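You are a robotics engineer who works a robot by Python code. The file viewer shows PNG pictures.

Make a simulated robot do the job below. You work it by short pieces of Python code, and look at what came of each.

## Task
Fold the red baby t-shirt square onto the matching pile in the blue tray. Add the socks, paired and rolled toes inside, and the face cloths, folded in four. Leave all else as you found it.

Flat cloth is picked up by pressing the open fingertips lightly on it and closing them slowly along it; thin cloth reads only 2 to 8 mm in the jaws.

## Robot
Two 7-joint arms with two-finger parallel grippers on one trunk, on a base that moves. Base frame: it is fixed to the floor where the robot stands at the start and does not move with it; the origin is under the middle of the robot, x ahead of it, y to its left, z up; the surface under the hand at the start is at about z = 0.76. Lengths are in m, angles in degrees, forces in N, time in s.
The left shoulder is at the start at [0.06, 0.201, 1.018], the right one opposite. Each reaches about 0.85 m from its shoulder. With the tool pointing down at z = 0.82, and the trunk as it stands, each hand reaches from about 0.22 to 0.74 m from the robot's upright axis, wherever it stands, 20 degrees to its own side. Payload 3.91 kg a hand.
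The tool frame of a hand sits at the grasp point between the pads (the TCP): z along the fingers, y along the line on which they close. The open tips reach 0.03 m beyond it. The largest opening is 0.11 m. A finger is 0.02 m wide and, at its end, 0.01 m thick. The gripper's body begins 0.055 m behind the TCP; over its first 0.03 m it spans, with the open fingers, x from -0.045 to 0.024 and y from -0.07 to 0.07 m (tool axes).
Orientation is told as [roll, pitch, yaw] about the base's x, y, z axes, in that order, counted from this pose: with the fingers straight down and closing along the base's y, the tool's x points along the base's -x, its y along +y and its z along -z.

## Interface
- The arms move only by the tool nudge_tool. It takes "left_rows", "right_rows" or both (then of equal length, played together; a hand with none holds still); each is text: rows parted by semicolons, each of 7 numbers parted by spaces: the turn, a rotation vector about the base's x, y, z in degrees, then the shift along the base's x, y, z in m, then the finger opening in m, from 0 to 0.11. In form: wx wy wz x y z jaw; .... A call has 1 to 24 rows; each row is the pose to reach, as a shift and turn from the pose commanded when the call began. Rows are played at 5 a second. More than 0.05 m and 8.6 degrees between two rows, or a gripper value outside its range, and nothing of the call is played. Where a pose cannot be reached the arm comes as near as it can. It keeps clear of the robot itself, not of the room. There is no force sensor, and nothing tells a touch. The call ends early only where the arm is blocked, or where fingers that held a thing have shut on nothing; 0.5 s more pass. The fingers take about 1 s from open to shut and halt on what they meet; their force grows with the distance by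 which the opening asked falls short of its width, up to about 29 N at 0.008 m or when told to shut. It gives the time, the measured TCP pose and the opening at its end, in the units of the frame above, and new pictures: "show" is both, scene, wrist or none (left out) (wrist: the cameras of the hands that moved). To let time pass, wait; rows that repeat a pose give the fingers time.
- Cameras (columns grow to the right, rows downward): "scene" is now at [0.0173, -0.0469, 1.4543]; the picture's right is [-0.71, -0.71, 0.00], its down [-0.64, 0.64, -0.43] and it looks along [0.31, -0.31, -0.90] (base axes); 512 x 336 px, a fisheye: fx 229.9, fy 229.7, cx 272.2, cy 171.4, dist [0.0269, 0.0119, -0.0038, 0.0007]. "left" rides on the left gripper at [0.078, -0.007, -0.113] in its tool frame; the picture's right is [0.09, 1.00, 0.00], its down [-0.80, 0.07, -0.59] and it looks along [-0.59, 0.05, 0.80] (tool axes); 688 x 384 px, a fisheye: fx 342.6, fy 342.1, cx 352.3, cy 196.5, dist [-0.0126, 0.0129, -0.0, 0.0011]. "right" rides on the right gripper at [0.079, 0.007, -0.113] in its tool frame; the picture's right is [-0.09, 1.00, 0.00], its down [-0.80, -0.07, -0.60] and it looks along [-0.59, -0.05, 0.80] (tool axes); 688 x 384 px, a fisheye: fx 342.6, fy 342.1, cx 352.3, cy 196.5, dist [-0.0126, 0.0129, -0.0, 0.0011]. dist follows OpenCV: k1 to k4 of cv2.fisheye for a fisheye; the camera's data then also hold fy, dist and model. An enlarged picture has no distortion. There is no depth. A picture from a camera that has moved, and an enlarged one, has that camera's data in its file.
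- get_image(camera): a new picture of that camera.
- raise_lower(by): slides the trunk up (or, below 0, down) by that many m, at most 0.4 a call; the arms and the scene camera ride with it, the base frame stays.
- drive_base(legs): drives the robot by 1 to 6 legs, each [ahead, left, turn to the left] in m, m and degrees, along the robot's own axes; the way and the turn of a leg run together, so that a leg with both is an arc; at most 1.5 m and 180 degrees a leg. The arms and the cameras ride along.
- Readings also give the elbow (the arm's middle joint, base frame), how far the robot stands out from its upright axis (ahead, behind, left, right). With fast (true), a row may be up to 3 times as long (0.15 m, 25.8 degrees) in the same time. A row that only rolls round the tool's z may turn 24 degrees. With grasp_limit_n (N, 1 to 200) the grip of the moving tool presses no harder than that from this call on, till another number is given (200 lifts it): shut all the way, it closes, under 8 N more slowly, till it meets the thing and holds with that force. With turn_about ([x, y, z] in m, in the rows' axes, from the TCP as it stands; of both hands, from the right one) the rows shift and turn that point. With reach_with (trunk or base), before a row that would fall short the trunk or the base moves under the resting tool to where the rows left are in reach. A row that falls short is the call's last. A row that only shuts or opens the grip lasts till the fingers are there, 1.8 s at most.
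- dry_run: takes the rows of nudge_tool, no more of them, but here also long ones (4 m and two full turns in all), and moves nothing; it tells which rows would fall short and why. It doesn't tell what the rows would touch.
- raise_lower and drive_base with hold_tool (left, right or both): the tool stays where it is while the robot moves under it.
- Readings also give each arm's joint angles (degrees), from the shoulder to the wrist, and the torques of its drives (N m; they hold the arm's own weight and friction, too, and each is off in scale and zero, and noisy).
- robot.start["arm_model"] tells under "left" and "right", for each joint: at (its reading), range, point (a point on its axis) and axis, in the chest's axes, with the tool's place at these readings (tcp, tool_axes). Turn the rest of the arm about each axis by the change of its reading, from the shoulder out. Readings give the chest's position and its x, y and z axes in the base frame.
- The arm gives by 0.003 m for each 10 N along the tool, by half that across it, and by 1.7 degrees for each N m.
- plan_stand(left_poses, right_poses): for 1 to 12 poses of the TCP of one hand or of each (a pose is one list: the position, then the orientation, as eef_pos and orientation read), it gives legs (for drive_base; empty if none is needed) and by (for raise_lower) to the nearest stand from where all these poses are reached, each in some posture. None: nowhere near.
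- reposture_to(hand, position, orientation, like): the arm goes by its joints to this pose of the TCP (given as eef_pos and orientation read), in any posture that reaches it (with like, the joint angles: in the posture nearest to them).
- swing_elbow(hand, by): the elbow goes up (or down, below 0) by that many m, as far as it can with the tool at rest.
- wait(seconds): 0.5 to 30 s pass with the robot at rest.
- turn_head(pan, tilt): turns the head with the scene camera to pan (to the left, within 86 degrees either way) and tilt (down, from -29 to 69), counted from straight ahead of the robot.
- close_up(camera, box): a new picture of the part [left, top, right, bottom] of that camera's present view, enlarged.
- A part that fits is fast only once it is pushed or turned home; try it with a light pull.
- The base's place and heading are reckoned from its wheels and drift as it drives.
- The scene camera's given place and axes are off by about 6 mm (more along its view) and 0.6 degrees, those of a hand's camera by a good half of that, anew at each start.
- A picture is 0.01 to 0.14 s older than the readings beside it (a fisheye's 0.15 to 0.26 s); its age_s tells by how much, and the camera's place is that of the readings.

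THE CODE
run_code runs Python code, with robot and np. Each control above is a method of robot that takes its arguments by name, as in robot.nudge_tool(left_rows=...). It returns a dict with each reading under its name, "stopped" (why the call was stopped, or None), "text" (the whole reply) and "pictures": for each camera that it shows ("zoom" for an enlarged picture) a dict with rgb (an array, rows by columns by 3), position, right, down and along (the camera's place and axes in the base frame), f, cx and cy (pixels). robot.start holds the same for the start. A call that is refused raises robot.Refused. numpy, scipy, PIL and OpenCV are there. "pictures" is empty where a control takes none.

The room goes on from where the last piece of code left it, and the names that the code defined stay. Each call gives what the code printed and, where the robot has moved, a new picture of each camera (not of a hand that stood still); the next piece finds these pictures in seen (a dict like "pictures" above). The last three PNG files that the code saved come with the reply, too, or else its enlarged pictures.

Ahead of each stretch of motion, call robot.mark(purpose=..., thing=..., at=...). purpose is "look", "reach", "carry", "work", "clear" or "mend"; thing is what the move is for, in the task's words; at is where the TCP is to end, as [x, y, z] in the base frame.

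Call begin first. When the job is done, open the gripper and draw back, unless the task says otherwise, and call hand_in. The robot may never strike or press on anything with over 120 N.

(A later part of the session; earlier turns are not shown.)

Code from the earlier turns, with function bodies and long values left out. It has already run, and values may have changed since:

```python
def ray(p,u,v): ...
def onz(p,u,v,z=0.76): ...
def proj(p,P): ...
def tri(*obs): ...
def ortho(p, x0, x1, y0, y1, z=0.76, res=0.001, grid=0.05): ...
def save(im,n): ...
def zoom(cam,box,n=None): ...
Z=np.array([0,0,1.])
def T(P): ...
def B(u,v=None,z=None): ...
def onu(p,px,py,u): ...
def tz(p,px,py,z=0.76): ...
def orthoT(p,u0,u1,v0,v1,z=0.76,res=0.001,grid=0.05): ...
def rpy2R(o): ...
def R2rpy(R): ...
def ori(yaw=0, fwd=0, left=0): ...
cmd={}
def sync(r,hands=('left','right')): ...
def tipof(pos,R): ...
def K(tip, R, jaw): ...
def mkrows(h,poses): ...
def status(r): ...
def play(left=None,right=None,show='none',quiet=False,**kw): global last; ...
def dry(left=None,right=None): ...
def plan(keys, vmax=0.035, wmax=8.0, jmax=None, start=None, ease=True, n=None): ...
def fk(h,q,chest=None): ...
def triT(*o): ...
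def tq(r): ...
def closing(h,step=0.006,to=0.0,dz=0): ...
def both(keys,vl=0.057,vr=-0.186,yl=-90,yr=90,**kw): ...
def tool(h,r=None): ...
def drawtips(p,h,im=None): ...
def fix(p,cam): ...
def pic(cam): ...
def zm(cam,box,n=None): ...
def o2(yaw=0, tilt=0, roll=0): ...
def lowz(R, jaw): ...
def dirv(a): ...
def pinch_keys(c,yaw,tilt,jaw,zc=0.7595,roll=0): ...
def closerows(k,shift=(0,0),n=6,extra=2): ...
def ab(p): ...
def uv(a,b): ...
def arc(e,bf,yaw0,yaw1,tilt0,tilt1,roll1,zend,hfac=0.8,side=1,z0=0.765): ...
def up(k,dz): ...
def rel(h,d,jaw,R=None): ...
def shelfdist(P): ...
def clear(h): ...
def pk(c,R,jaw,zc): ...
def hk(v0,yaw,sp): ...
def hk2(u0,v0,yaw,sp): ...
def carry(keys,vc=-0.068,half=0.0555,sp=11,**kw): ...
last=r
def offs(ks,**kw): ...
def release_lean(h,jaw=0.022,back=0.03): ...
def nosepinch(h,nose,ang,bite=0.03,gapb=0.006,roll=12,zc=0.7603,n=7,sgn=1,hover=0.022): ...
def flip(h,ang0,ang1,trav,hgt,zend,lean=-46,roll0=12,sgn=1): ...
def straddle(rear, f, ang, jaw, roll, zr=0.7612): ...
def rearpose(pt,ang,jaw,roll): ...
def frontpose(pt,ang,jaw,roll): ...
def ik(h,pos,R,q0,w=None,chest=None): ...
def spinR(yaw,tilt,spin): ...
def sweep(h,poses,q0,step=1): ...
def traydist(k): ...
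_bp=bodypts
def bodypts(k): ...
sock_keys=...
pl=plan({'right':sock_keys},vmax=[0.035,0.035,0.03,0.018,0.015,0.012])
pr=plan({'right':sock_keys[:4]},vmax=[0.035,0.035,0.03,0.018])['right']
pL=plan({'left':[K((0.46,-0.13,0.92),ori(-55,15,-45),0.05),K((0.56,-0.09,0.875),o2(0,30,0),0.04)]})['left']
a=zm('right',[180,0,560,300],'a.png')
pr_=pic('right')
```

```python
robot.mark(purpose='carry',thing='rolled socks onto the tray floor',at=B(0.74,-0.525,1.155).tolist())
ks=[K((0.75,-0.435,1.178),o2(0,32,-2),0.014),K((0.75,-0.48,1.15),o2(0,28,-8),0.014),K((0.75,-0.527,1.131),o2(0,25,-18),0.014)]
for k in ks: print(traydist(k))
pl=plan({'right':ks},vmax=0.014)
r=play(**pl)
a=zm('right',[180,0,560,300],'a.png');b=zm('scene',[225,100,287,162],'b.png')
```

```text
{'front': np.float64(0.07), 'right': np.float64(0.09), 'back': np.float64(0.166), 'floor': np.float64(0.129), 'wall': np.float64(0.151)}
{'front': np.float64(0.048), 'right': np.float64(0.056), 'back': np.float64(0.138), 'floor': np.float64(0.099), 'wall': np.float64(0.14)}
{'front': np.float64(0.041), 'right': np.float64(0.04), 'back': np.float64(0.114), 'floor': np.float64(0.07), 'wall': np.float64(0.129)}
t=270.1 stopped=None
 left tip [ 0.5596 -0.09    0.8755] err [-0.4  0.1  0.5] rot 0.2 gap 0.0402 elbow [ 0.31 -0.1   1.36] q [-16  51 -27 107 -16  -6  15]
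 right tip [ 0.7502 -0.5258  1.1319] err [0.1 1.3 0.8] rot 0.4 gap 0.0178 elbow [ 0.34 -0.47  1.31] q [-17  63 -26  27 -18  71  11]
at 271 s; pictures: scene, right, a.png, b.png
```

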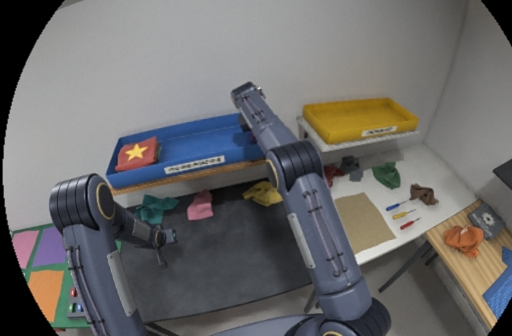

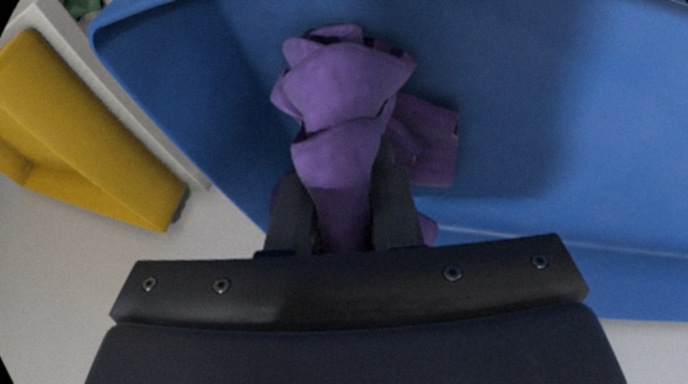

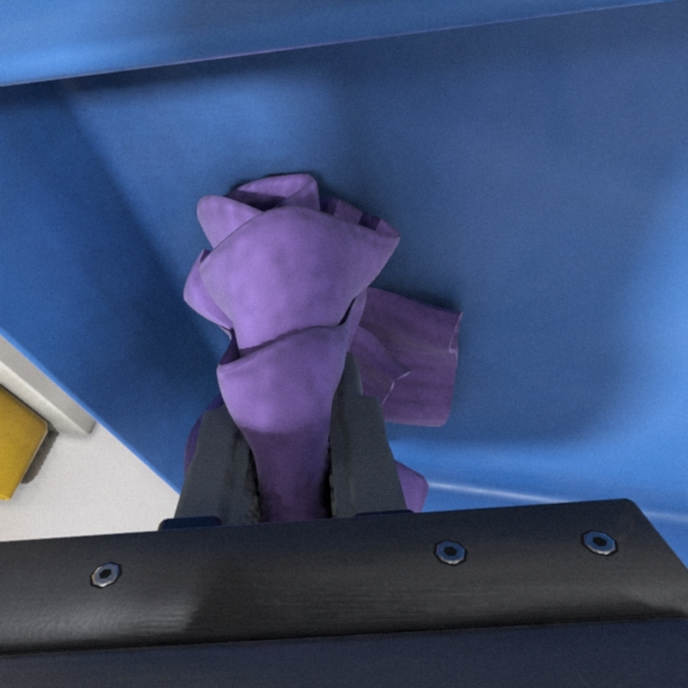

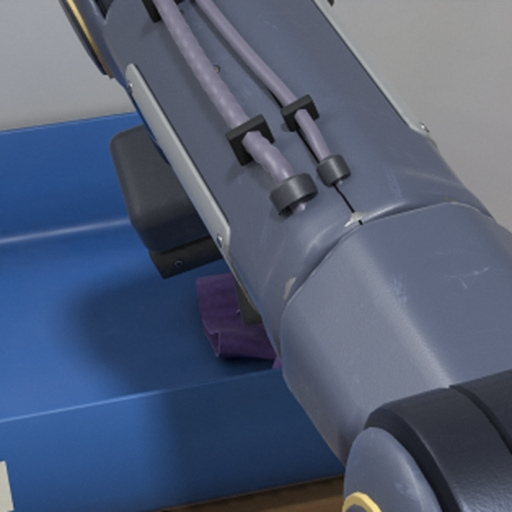

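```python
robot.mark(purpose='clear',thing='rolled socks',at=B(0.68,-0.48,1.24).tolist())
ks=[K((0.75,-0.521,1.128),o2(0,25,-22),0.024),K((0.75,-0.505,1.129),o2(0,25,-18),0.05),K((0.748,-0.499,1.135),o2(0,25,-12),0.07)]
rows=plan({'right':ks},vmax=0.008,jmax=0.011,ease=False)['right']
rows+=plan({'right':[K((0.73,-0.495,1.175),o2(0,27,-6),0.074),K((0.715,-0.495,1.205),o2(0,28,0),0.074)]},start={'right':rows[-1]},vmax=0.018,ease=False)['right']
r=play(right=rows)
a=zm('right',[200,20,500,270],'a.png')
```

```text
t=273.3 stopped=None
 left tip [ 0.5605 -0.0899  0.8748] err [ 0.5  0.2 -0.2] rot 0.2 gap 0.0402 elbow [ 0.31 -0.1   1.36] q [-16  51 -27 106 -16  -5  15]
 right tip [ 0.7151 -0.494   1.2054] err [0.  1.  0.4] rot 0.1 gap 0.0728 elbow [ 0.29 -0.51  1.38] q [-17  47 -17  39  -9  69   4]
at 273 s; pictures: scene, right, a.png
```

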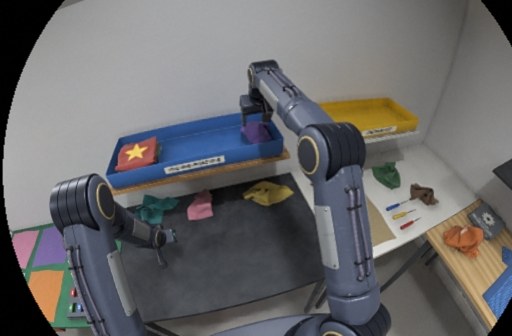

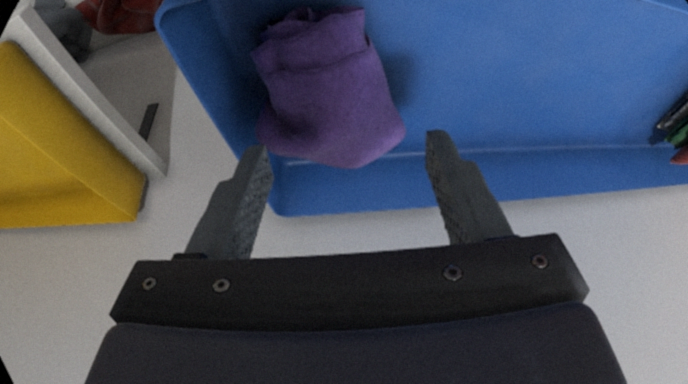

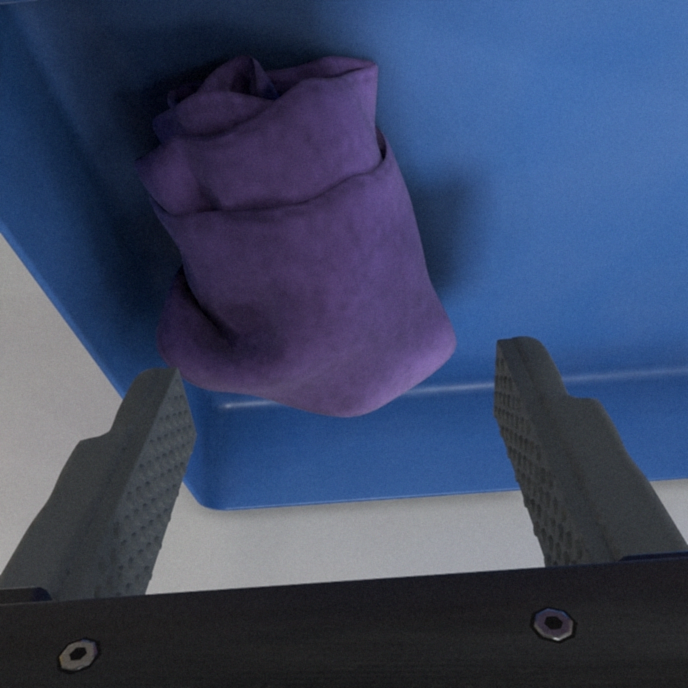

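```python
for n,p_ in dict(l=(140,165),r=(385,150),near=(245,57),far=(350,415),rf=(455,345),lf=(160,350)).items(): print(n,tz(a,*p_,1.13).round(3))
sT=zm('scene',[128,180,184,236],'a.png');sP=zm('scene',[175,178,229,232],'b.png');sY=zm('scene',[240,165,298,223],'c.png')
```

```text
l [ 0.707 -0.548  1.13 ]
r [ 0.71  -0.478  1.13 ]
near [ 0.68  -0.512  1.13 ]
far [ 0.858 -0.499  1.13 ]
rf [ 0.807 -0.452  1.13 ]
lf [ 0.794 -0.572  1.13 ]
at 273 s; pictures: a.png, b.png, c.png
```

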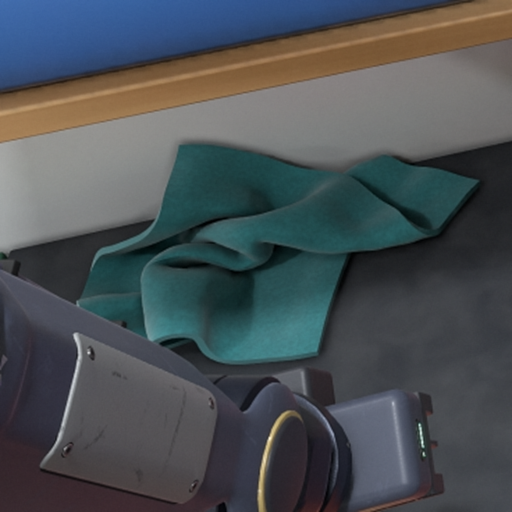

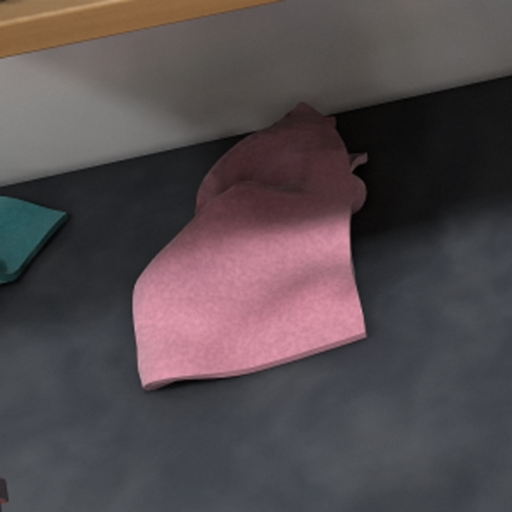

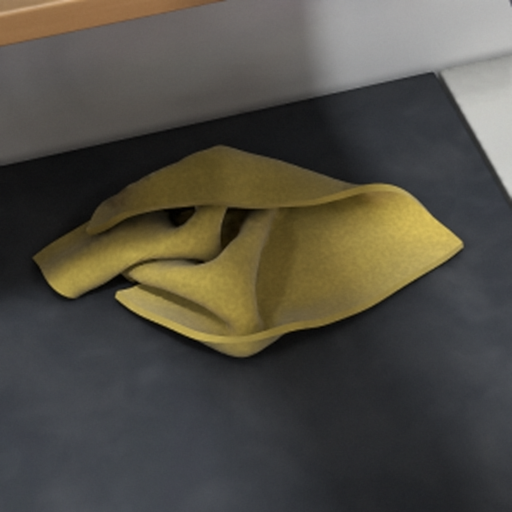

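```python
lT=zm('left',[310,110,510,260],'a.png');lP=zm('left',[165,105,300,235],'b.png');lY=zm('left',[0,100,125,215],'c.png')
```

```text
at 273 s; pictures: a.png, b.png, c.png
```

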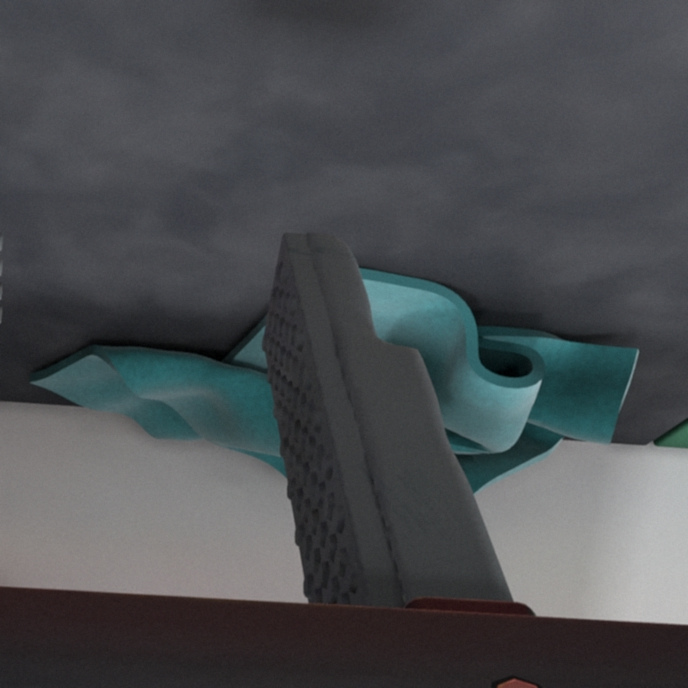

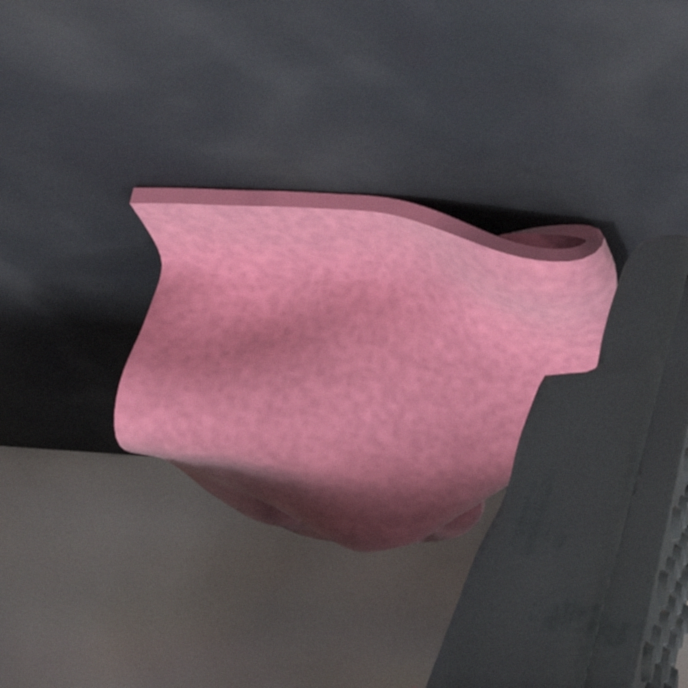

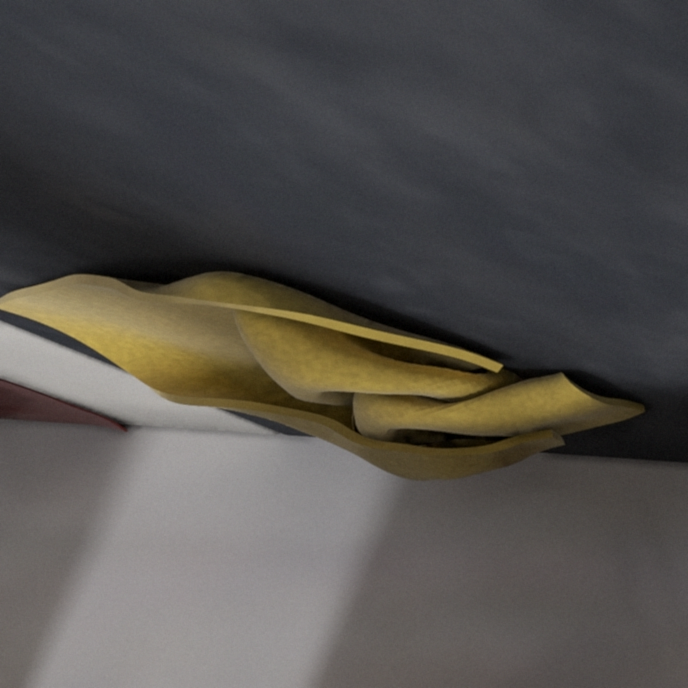

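```python
print('teal B',triT((sT,478,181),(lT,31,380)),'D',triT((sT,78,303),(lT,638,350)))
for n,p_ in dict(A=(318,353),A_r=(347,258),A_l=(230,362),D=(78,303),D2=(100,250),D3=(140,292)).items(): print(n,tz(sT,*p_,.764).round(4))
print('D left',tz(lT,638,350,.764),tz(lT,612,442,.764),tz(lT,560,340,.764),'A edges',tz(lT,365,278,.764),tz(lT,228,358,.764))
print('pink',triT((sP,366,335),(lP,131,203)),tz(sP,366,334,.765),tz(lP,131,203,.765),tz(sP,352,262,.765),tz(sP,250,370,.765),tz(lP,380,211,.765))
print('yellow F',triT((sY,117,293),(lY,502,368)),'G',triT((sY,88,230),(lY,563,440)),'H',triT((sY,34,258),(lY,645,410)),'E',tz(sY,463,245,.764),tz(lY,0,300,.764))
print(triT((sY,230,340),(lY,280,315)))
```

```text
teal B (array([ 0.8637, -0.119 ,  0.7616]), [0.0022, 0.0022]) D (array([0.8773, 0.1644, 0.7167]), [0.0056, 0.0056])
A [ 0.7456 -0.0187  0.764 ]
A_r [ 0.8198 -0.0328  0.764 ]
A_l [0.7558 0.0339 0.764 ]
D [0.8356 0.1332 0.764 ]
D2 [0.8788 0.1264 0.764 ]
D3 [0.8326 0.0958 0.764 ]
D left [0.7833 0.1157 0.764 ] [0.8789 0.1522 0.764 ] [0.7799 0.0832 0.764 ] A edges [ 0.7445 -0.0023  0.764 ] [ 0.8179 -0.0394  0.764 ]
pink (array([ 0.7237, -0.2701,  0.7644]), [0.0002, 0.0002]) [ 0.7241 -0.2701  0.765 ] [ 0.7224 -0.2696  0.765 ] [ 0.7759 -0.2688  0.765 ] [ 0.7197 -0.2091  0.765 ] [ 0.7171 -0.2101  0.765 ]
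yellow F (array([ 0.7673, -0.4708,  0.7667]), [0.0006, 0.0006]) G (array([ 0.8046, -0.4629,  0.7866]), [0.0014, 0.0014]) H (array([ 0.8122, -0.4319,  0.7628]), [0.0006, 0.0006]) E [ 0.743  -0.6753  0.764 ] [ 0.742  -0.6756  0.764 ]
(array([ 0.7141, -0.5203,  0.7731]), [0.0038, 0.0038])
at 273 s; pictures: none, as the robot has not moved
```

```python
def edgekey(pt,ang,tilt,bite=0.028,gapb=0.005,roll=3.5,sgn=1,zc=0.7597):
    # pt: point of the edge that the fingers' lowest corners straddle; ang: direction into the cloth
    f=dirv(ang)[:2]; jaw=(bite+gapb)/np.cos(np.radians(roll)); yaw=ang-90*sgn
    R=o2(yaw,tilt,roll*sgn); c=np.array(pt)+f*(bite-gapb)/2+dirv(yaw)[:2]*0.01*np.cos(np.radians(tilt))*np.sign(tilt)
    return pk(c,R,jaw,zc)
def shut(k,sgn=1,n=6,extra=2,keep=0.004):
    p,R,jaw=k; sh=R[:,1]*sgn*(jaw/2-keep)
    return [[p+sh*min(1,(i+1)/n),R,jaw*max(0,1-(i+1)/n)] for i in range(n+extra)]
def back(k,d,dz=0): return [k[0]-k[1][:,2]*d+Z*dz,k[1],k[2]]
kA=edgekey((0.7545,-0.0225),78,32)
print(ik('left',kA[0],kA[1],last['left_joint angles']))
robot.mark(purpose='reach',thing='teal face cloth, near corner',at=kA[0].tolist())
pL=plan({'left':[back(kA,0.05,0.012),up(kA,0.014)]},vmax=[0.03,0.015])['left']
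pR=plan({'right':[K((0.58,-0.50,1.235),o2(15,25,0),0.07),K((0.48,-0.50,1.13),o2(50,30,0),0.06),K((0.45,-0.45,0.93),spinR(90,86,0),0.06)]},vmax=0.04)['right']
print(len(pL),len(pR))
pL2=[cmd['left']]*0+pL+[pL[-1]]*(len(pR)-len(pL))
r=dry(left=pL2,right=pR)
q=sweep('right',pR,last['right_joint angles'],3)
q=sweep('left',pL,last['left_joint angles'],3)
```

```text
(array([ 14.,  84.,  -2.,  37., -12.,  24., -21.]), np.float64(0.0))
11 18
every row is in reach
0 [-17, 43, -17, 45, -10, 68, 2] 0.0 elbow [0.28, -0.52, 1.39] wr [0.59, -0.5, 1.42]
3 [-20, 23, -14, 70, -11, 65, -8] 0.0 elbow [0.18, -0.56, 1.45] wr [0.49, -0.53, 1.45]
6 [-12, 10, -10, 94, -1, 54, -38] 0.0 elbow [0.11, -0.6, 1.46] wr [0.42, -0.57, 1.39]
9 [5, 13, -6, 106, 25, 48, -84] 0.0 elbow [0.13, -0.62, 1.45] wr [0.4, -0.62, 1.28]
12 [25, 28, 0, 107, 48, 57, -126] 0.0 elbow [0.2, -0.67, 1.4] wr [0.4, -0.68, 1.16]
15 [35, 51, 6, 96, 49, 71, -146] 0.0 elbow [0.27, -0.72, 1.29] wr [0.43, -0.69, 1.02]
17 [36, 64, 8, 86, 46, 80, -151] 0.0 elbow [0.3, -0.72, 1.22] wr [0.45, -0.68, 0.95]
0 [-13, 52, -25, 102, -18, -3, 14] 0.0 elbow [0.32, -0.08, 1.35] wr [0.46, -0.08, 1.08]
3 [6, 60, -8, 77, -23, 10, 2] 0.0 elbow [0.35, -0.01, 1.29] wr [0.55, -0.03, 1.05]
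6 [14, 71, 2, 56, -24, 20, -10] 0.0 elbow [0.37, 0.01, 1.21] wr [0.61, -0.01, 1.02]
9 [16, 81, 5, 41, -24, 25, -14] 0.0 elbow [0.38, 0.01, 1.16] wr [0.64, 0.0, 0.98]
10 [16, 82, 5, 39, -24, 25, -15] 0.0 elbow [0.38, 0.0, 1.15] wr [0.64, 0.0, 0.98]
at 273 s; pictures: scene
```

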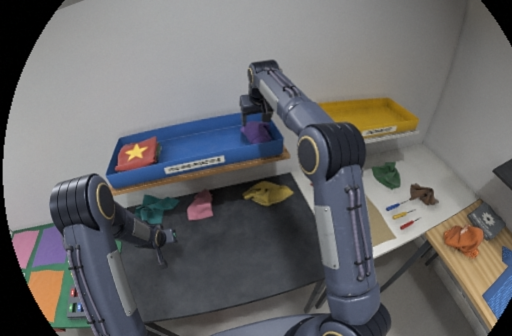

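```python
pL=plan({'left':[K((0.66,-0.04,0.81),o2(-7,36,2),0.036),up(kA,0.014)]},vmax=[0.025,0.018])['left']
r=play(left=pL,right=pR)
print(clear('left'))
a=zm('left',[250,60,480,260],'a.png')
def fingers(h):
    p,R=tool(h); j=last[h+'_finger_gap']
    return [T(p+R@np.array([0.01,s*j/2,0.03])).round(4) for s in (-1,1)]
print(fingers('left'))
```

```text
t=277.7 stopped=None
 left tip [ 0.7655 -0.0129  0.7802] err [0.4 0.1 0. ] rot 0.2 gap 0.0342 elbow [0.37 0.01 1.15] q [ 18  82  10  39 -32  26 -11]
 right tip [ 0.4503 -0.4501  0.9299] err [ 0.3 -0.1 -0.1] rot 0.2 gap 0.0600 elbow [ 0.3  -0.72  1.22] q [  35   63    6   86   47   80 -151]
0.084
[array([ 0.7542, -0.0279,  0.774 ]), array([0.7603, 0.0057, 0.7758])]
at 278 s; pictures: scene, right, left, a.png
```

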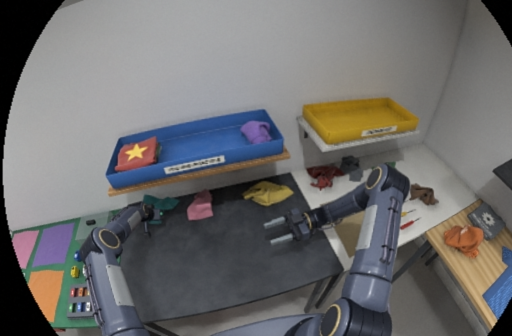

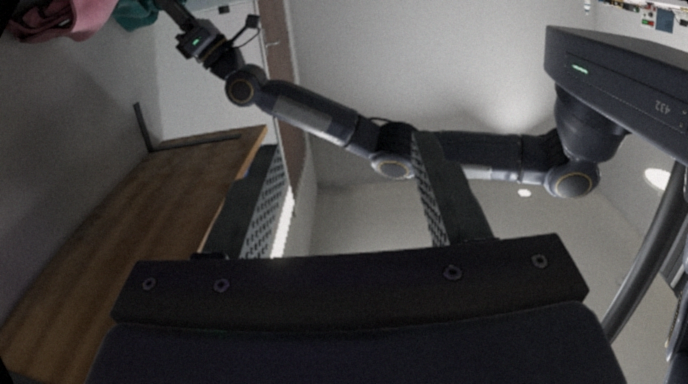

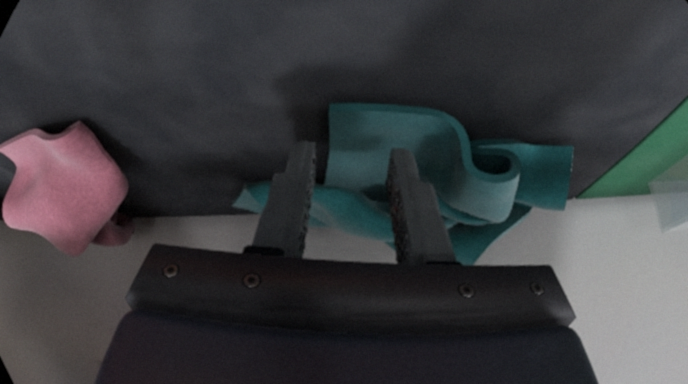

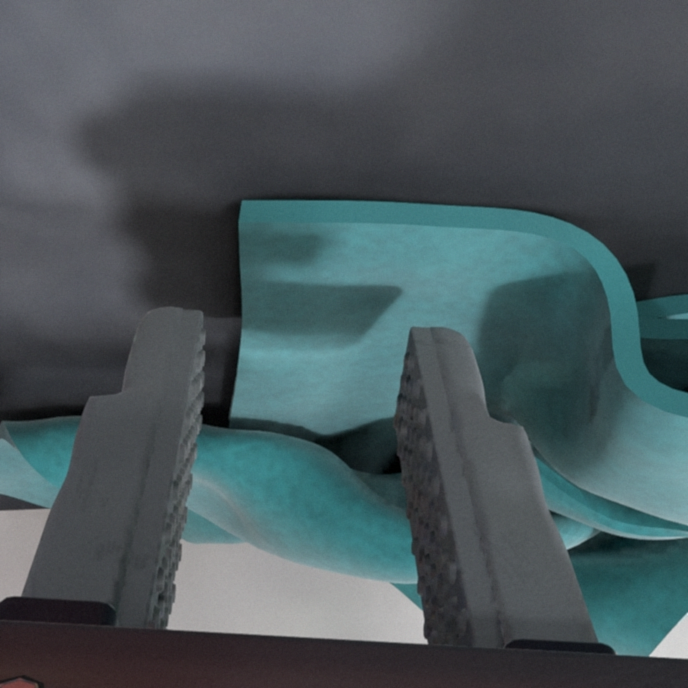

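```python
for n,p_ in dict(cb=(242,200),ct=(239,222),e1=(241,300),e2=(235,390),nb=(420,203),nt=(420,225)).items(): print(n,[tz(a,*p_,z).round(4).tolist() for z in (.7605,.764)])
```

```text
cb [[0.7426, -0.0214, 0.7605], [0.738, -0.0206, 0.764]]
ct [[0.7483, -0.0229, 0.7605], [0.7435, -0.022, 0.764]]
e1 [[0.7725, -0.0266, 0.7605], [0.7668, -0.0256, 0.764]]
e2 [[0.8111, -0.0345, 0.7605], [0.804, -0.0332, 0.764]]
nb [[0.7465, 0.0069, 0.7605], [0.7418, 0.0066, 0.764]]
nt [[0.7524, 0.0069, 0.7605], [0.7475, 0.0067, 0.764]]
at 278 s; pictures: none, as the robot has not moved
```

```python
kA=edgekey((0.7535,-0.0232),79,32)
rows=plan({'left':[kA]},vmax=0.006,ease=False)['left']+shut(kA)
r=play(left=rows)
a=zm('left',[250,60,480,260],'a.png')
```

```text
t=280.0 stopped=None
 left tip [ 0.7659 -0.0012  0.7678] err [-0.1 -0.1  1. ] rot 0.3 gap 0.0060 elbow [0.37 0.01 1.13] q [ 18  84  10  36 -32  26 -12]
 right tip [ 0.4502 -0.4503  0.9299] err [ 0.3 -0.3 -0.1] rot 0.2 gap 0.0600 elbow [ 0.3  -0.72  1.22] q [  35   63    6   86   47   80 -151]
at 280 s; pictures: scene, left, a.png
```

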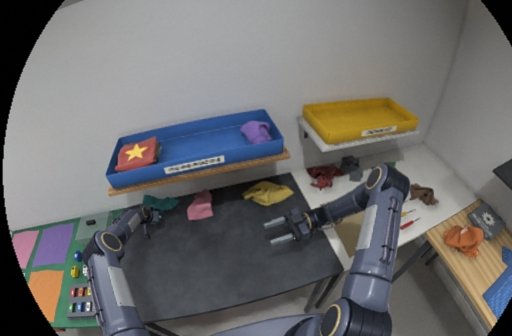

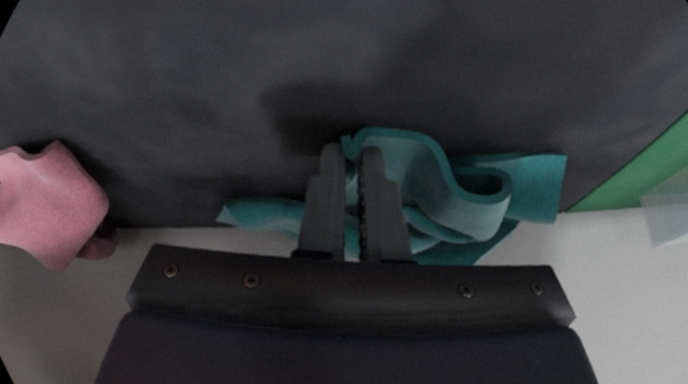

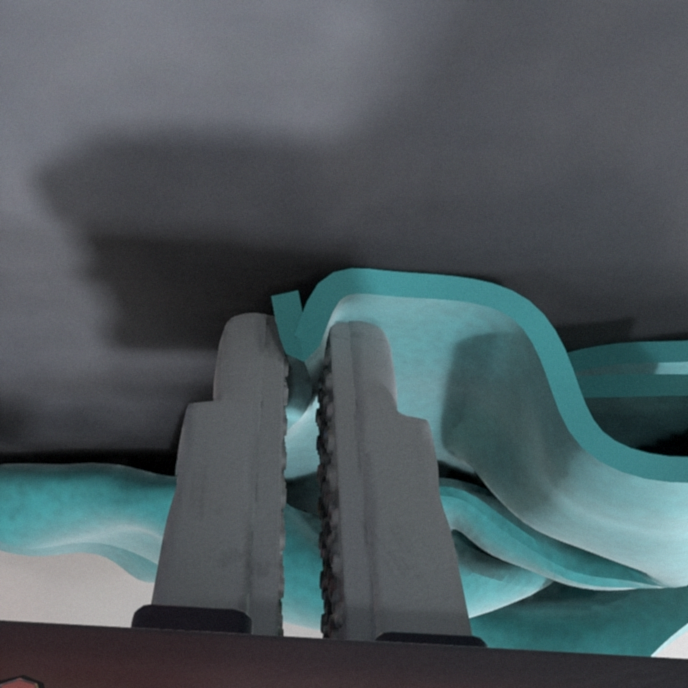

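```python
robot.mark(purpose='work',thing='teal face cloth: draw out and let hang by a corner',at=B(0.45,-0.19,1.14).tolist())
ks=[K((0.72,-0.01,0.795),o2(-16,34,3),0),K((0.60,-0.06,0.89),o2(-45,24,0),0),K((0.49,-0.15,1.04),o2(-80,0,0),0),K((0.45,-0.19,1.12),o2(-90,-15,0),0)]
pl=plan({'left':ks},vmax=[0.02,0.03,0.03,0.025]);dry(**pl)
r=play(**pl)
ps=pic('scene');print(proj(ps,B(0.45,-0.19,1.12)),proj(ps,B(0.45,-0.19,0.8)))
```

```text
every row is in reach
t=285.3 stopped=None
 left tip [ 0.4502 -0.1899  1.1203] err [0.2 0.1 0.3] rot 0.1 gap 0.0036 elbow [ 0.24 -0.02  1.41] q [ -6  34  34  88 -45  90 -40]
 right tip [ 0.4502 -0.4505  0.9299] err [ 0.3 -0.5 -0.1] rot 0.2 gap 0.0600 elbow [ 0.3  -0.72  1.22] q [  35   64    6   86   47   80 -151]
[173.9656 220.5125] [201.8342 269.6897]
at 285 s; pictures: scene, left
```

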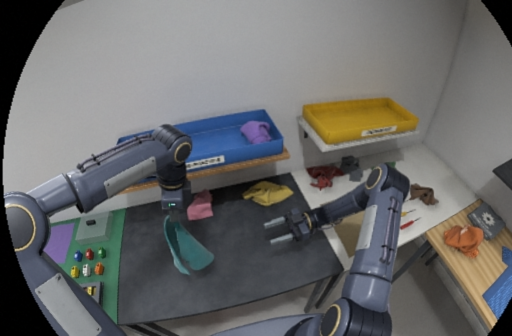

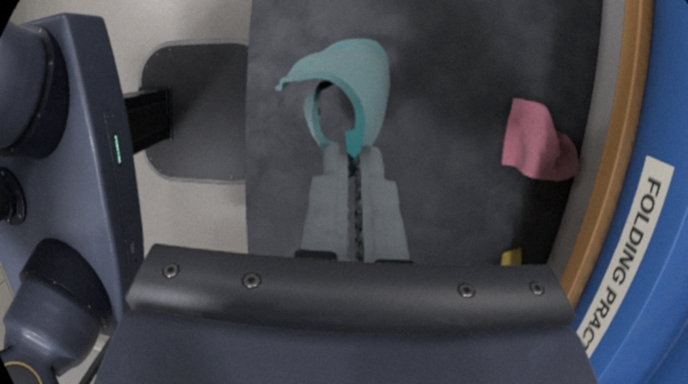

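```python
robot.wait(seconds=0.5) if False else None
a=zm('scene',[150,200,230,280],'a.png');b=zm('right',[200,0,490,270],'b.png');c=zm('left',[250,20,420,190],'c.png')
```

```text
at 288 s; pictures: a.png, b.png, c.png
```

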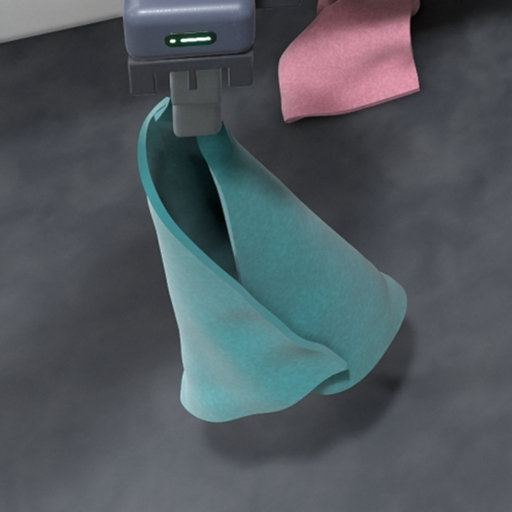

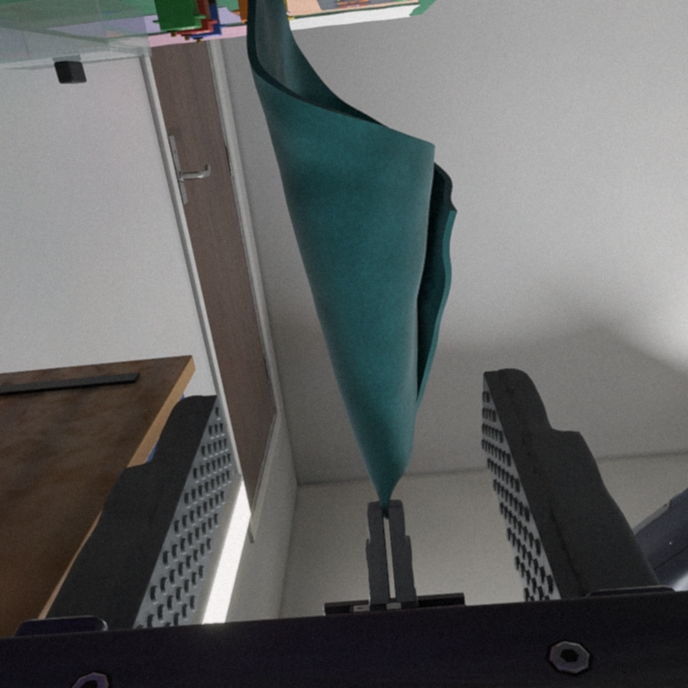

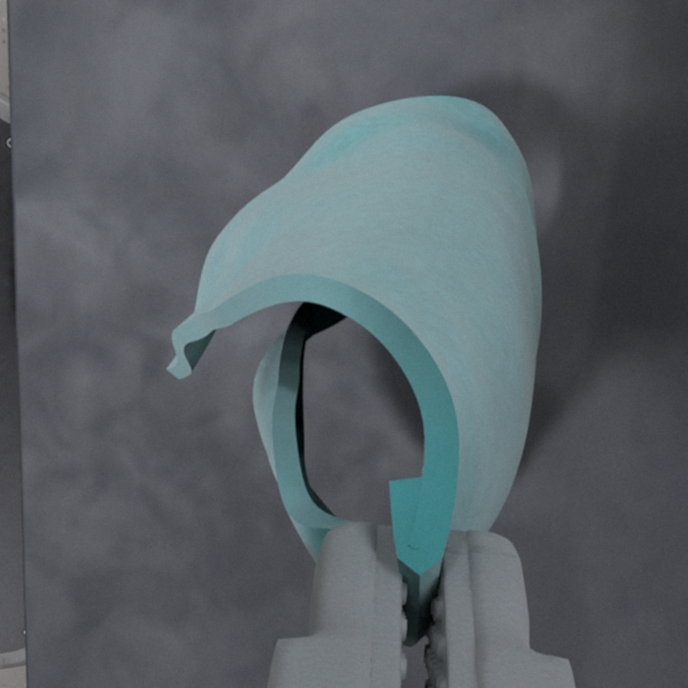

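```python
a=zm('scene',[185,240,225,280],'a.png');b=zm('right',[330,20,440,130],'b.png')
```

```text
at 291 s; pictures: a.png, b.png
```

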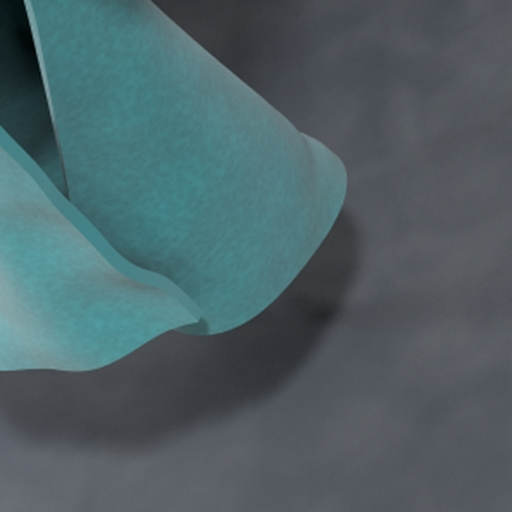

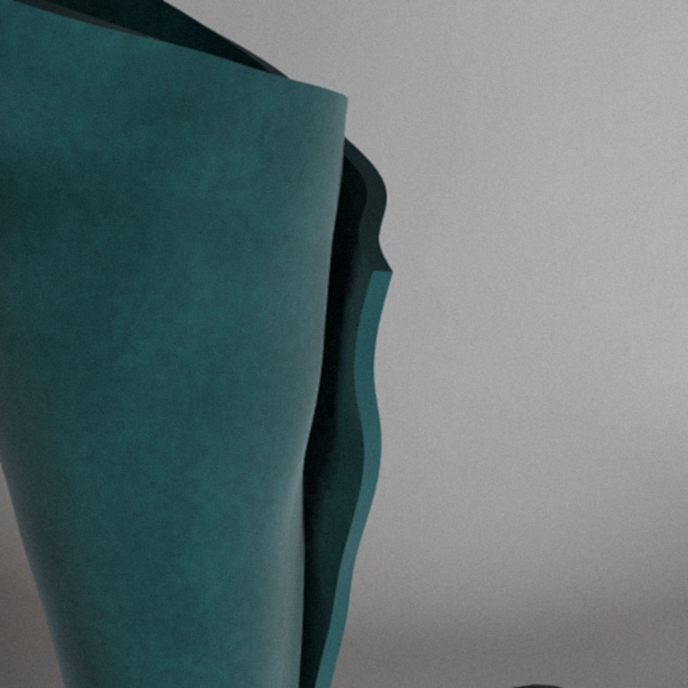

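```python
D,e=triT((a,199,320),(b,392,270),(c,167,368));print(D,e)
def onv(p,px,py,v):
    o=T(p['position']);d=T(ray(p,px,py));return o+d*(v-o[1])/d[1]
def onuT(p,px,py,u):
    o=T(p['position']);d=T(ray(p,px,py));return o+d*(u-o[0])/d[0]
print('B wing near face',[onv(b,*p_,v).round(3).tolist() for p_ in ((346,98),(330,270),(305,460)) for v in (-0.20,-0.22)])
print('B wing from left cam',tz(c,254,400,.93),tz(c,254,400,.90))
print('AD edge',[onuT(a,*p_,D[0]+du).round(3).tolist() for p_,du in (((165,280),0),((130,268),0),((70,205),.005),((0,130),.01))])
print('lower edge',[onuT(a,*p_,D[0]+du).round(3).tolist() for p_,du in (((150,340),0),((85,370),0.003),((0,370),.01))])
```

```text
[ 0.3931 -0.1946  0.9288] [0.0099, 0.0042, 0.0116]
B wing near face [[0.406, -0.2, 0.895], [0.408, -0.22, 0.893], [0.411, -0.2, 0.926], [0.412, -0.22, 0.923], [0.418, -0.2, 0.965], [0.419, -0.22, 0.959]]
B wing from left cam [ 0.4097 -0.1923  0.93  ] [ 0.4069 -0.1964  0.9   ]
AD edge [[0.393, -0.202, 0.969], [0.393, -0.194, 0.983], [0.398, -0.186, 1.022], [0.403, -0.177, 1.065]]
lower edge [[0.393, -0.188, 0.932], [0.396, -0.163, 0.919], [0.403, -0.136, 0.924]]
at 291 s; pictures: none, as the robot has not moved
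```

```python
a=zm('scene',[170,225,225,280],'a.png');b=zm('right',[330,20,440,130],'b.png');c=zm('left',[250,20,420,190],'c.png')
print(triT((a,280,375),(b,392,270)))
```

```text
(array([ 0.3962, -0.2049,  0.9255]), [0.0025, 0.0025])
at 294 s; pictures: a.png, b.png, c.png
```

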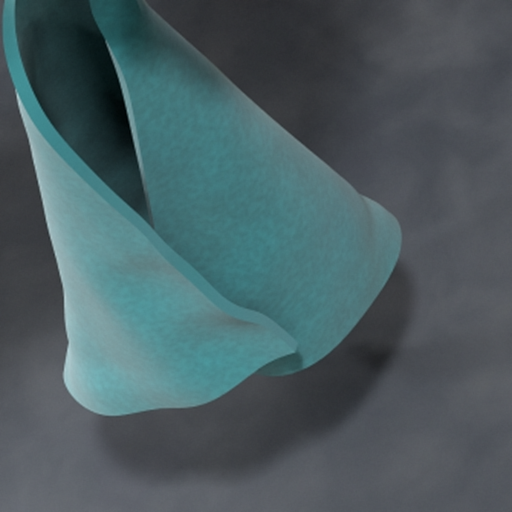

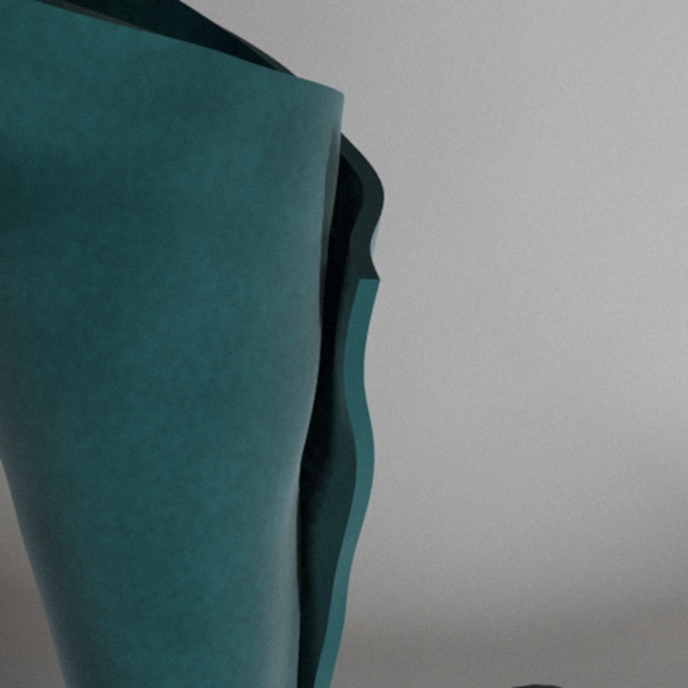

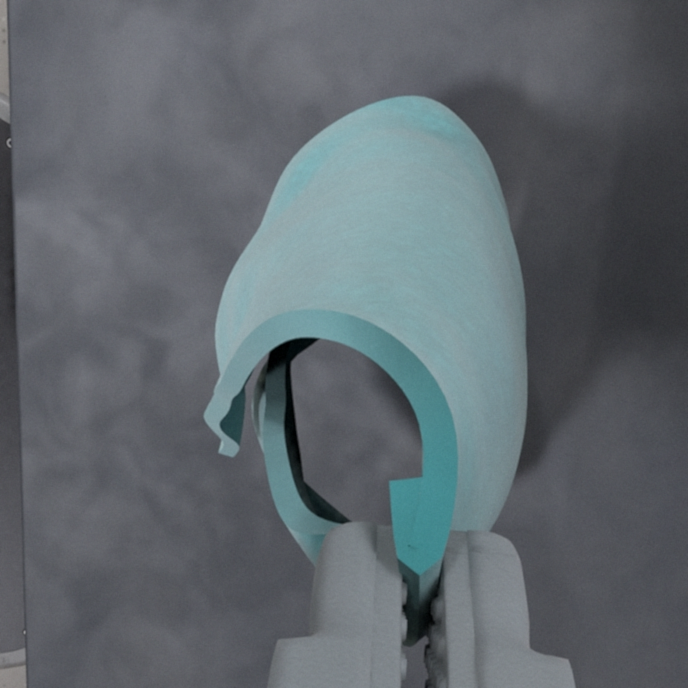

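```python
D,e=triT((a,295,351),(b,379,280),(c,219,455));print(D,e)
R_=spinR(77,92,0);yv=T(R_[:,1]);zv=T(R_[:,2])
t0=D+yv*(0.015-0.008)+[0,0,0.009]
robot.mark(purpose='reach',thing='teal face cloth, second corner',at=B(*t0).tolist())
pl=plan({'right':[K(t0-zv*0.09,spinR(80,90,0),0.036),K(t0-zv*0.025,R_,0.03)]},vmax=[0.03,0.018]);dry(**pl)
r=play(**pl)
b=zm('right',[270,60,440,230],'b.png');a=zm('scene',[175,225,240,290],'a.png');c=zm('left',[250,20,420,190],'c.png')
```

```text
[ 0.4007 -0.2103  0.9269] [0.0014, 0.001, 0.0016]
every row is in reach
t=297.5 stopped=None
 left tip [ 0.4503 -0.1896  1.1203] err [0.2 0.4 0.3] rot 0.1 gap 0.0036 elbow [ 0.24 -0.02  1.41] q [ -6  34  34  87 -45  90 -41]
 right tip [ 0.3885 -0.2322  0.9344] err [ 0.3  0.9 -0.5] rot 0.2 gap 0.0296 elbow [ 0.25 -0.75  1.02] q [  54   95   46  114   48   19 -172]
at 298 s; pictures: scene, right, b.png, a.png, c.png
```

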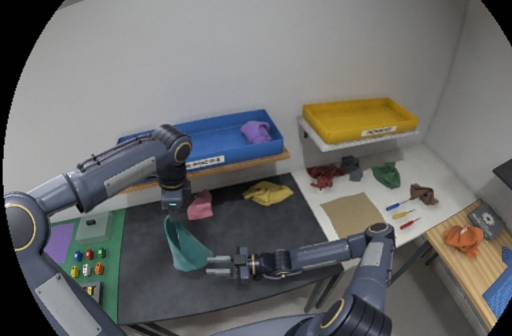

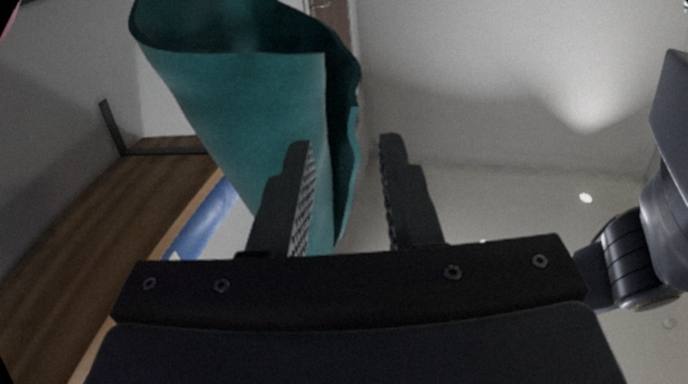

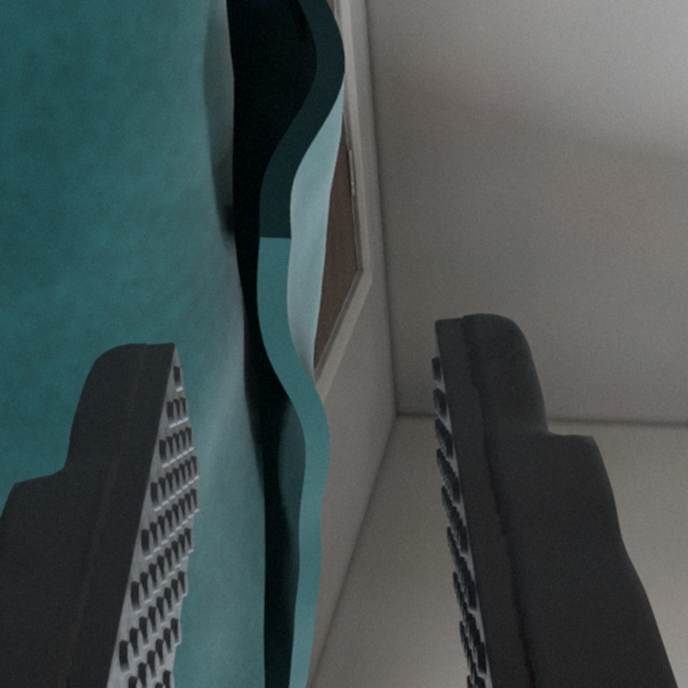

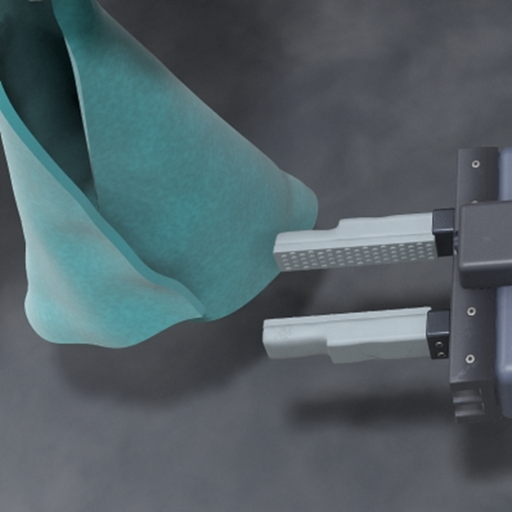

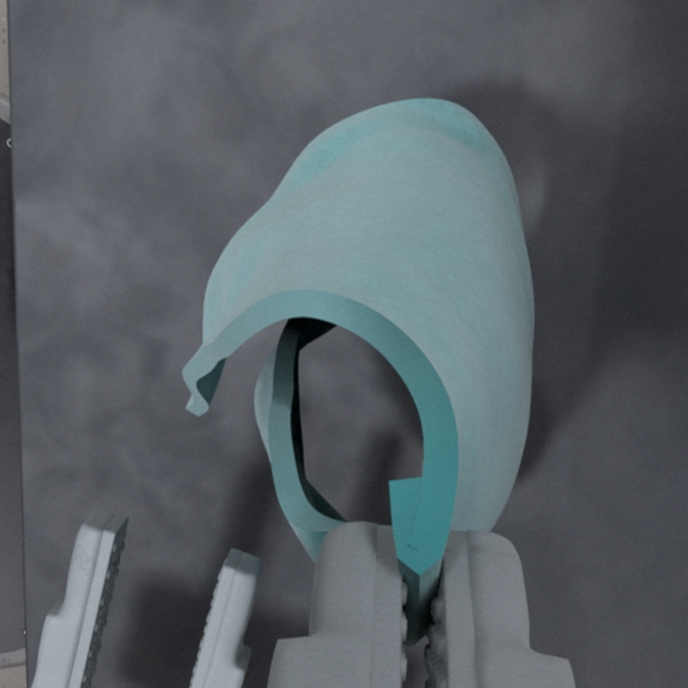

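```python
print(triT((a,201,317),(b,275,237)),triT((b,275,237),(c,193,411)))
def corner_track(n=4):
    for i in range(n):
        p_=zm('left',[250,20,420,190]); im=p_['rgb'].astype(int)
        m=(im[...,1]-im[...,0]>22); m[480:]=False
        ys,xs=np.nonzero(m); k=xs<xs.min()+40
        print(xs.min(),ys[k].max(),p_.get('age_s'))
corner_track()
```

```text
(array([ 0.3982, -0.2007,  0.9255]), [0.0029, 0.0029]) (array([ 0.3972, -0.1978,  0.9283]), [0.0046, 0.0046])
182 409 0.177
183 409 0.177
182 409 0.177
182 409 0.177
at 298 s; pictures: 445_zoom.png, 446_zoom.png, 447_zoom.png
```

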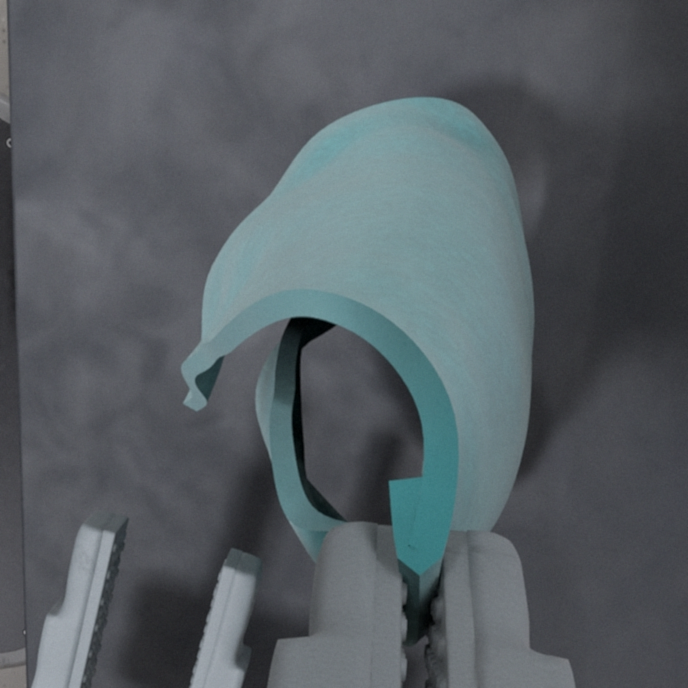

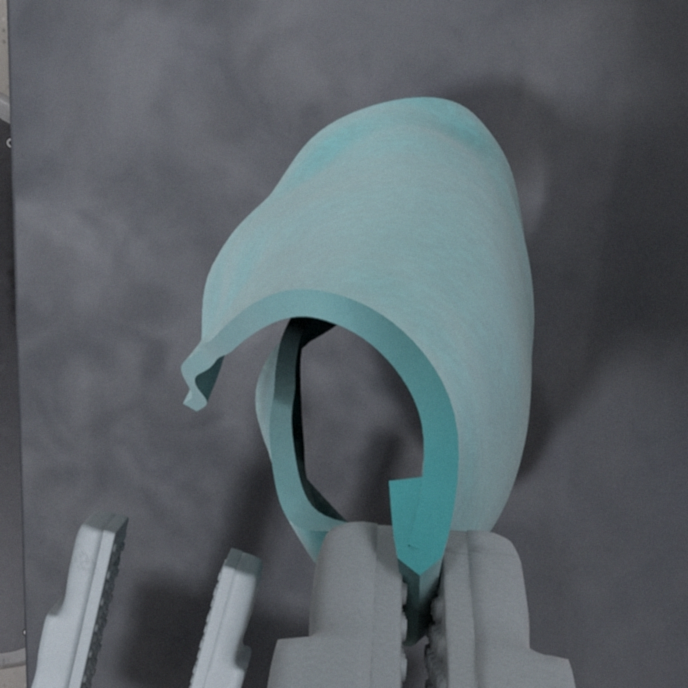

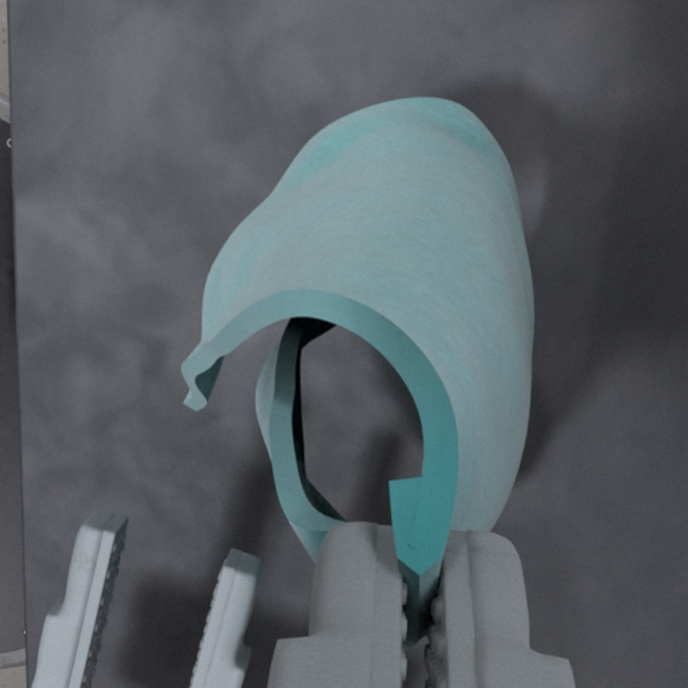

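```python
t1=tipof(*cmd['right'][:2])
ks=[K(t1+zv*0.03+yv*0.003,R_,0.028),K(t1+zv*0.049+yv*0.003,R_,0.024)]
rows=plan({'right':ks},vmax=0.012)['right']
k=rows[-1]
r=play(right=rows,quiet=True)
c=zm('left',[250,20,420,190],'c.png');b=zm('right',[270,80,440,250],'b.png')
```

```text
at 301 s; pictures: scene, right, c.png, b.png
```

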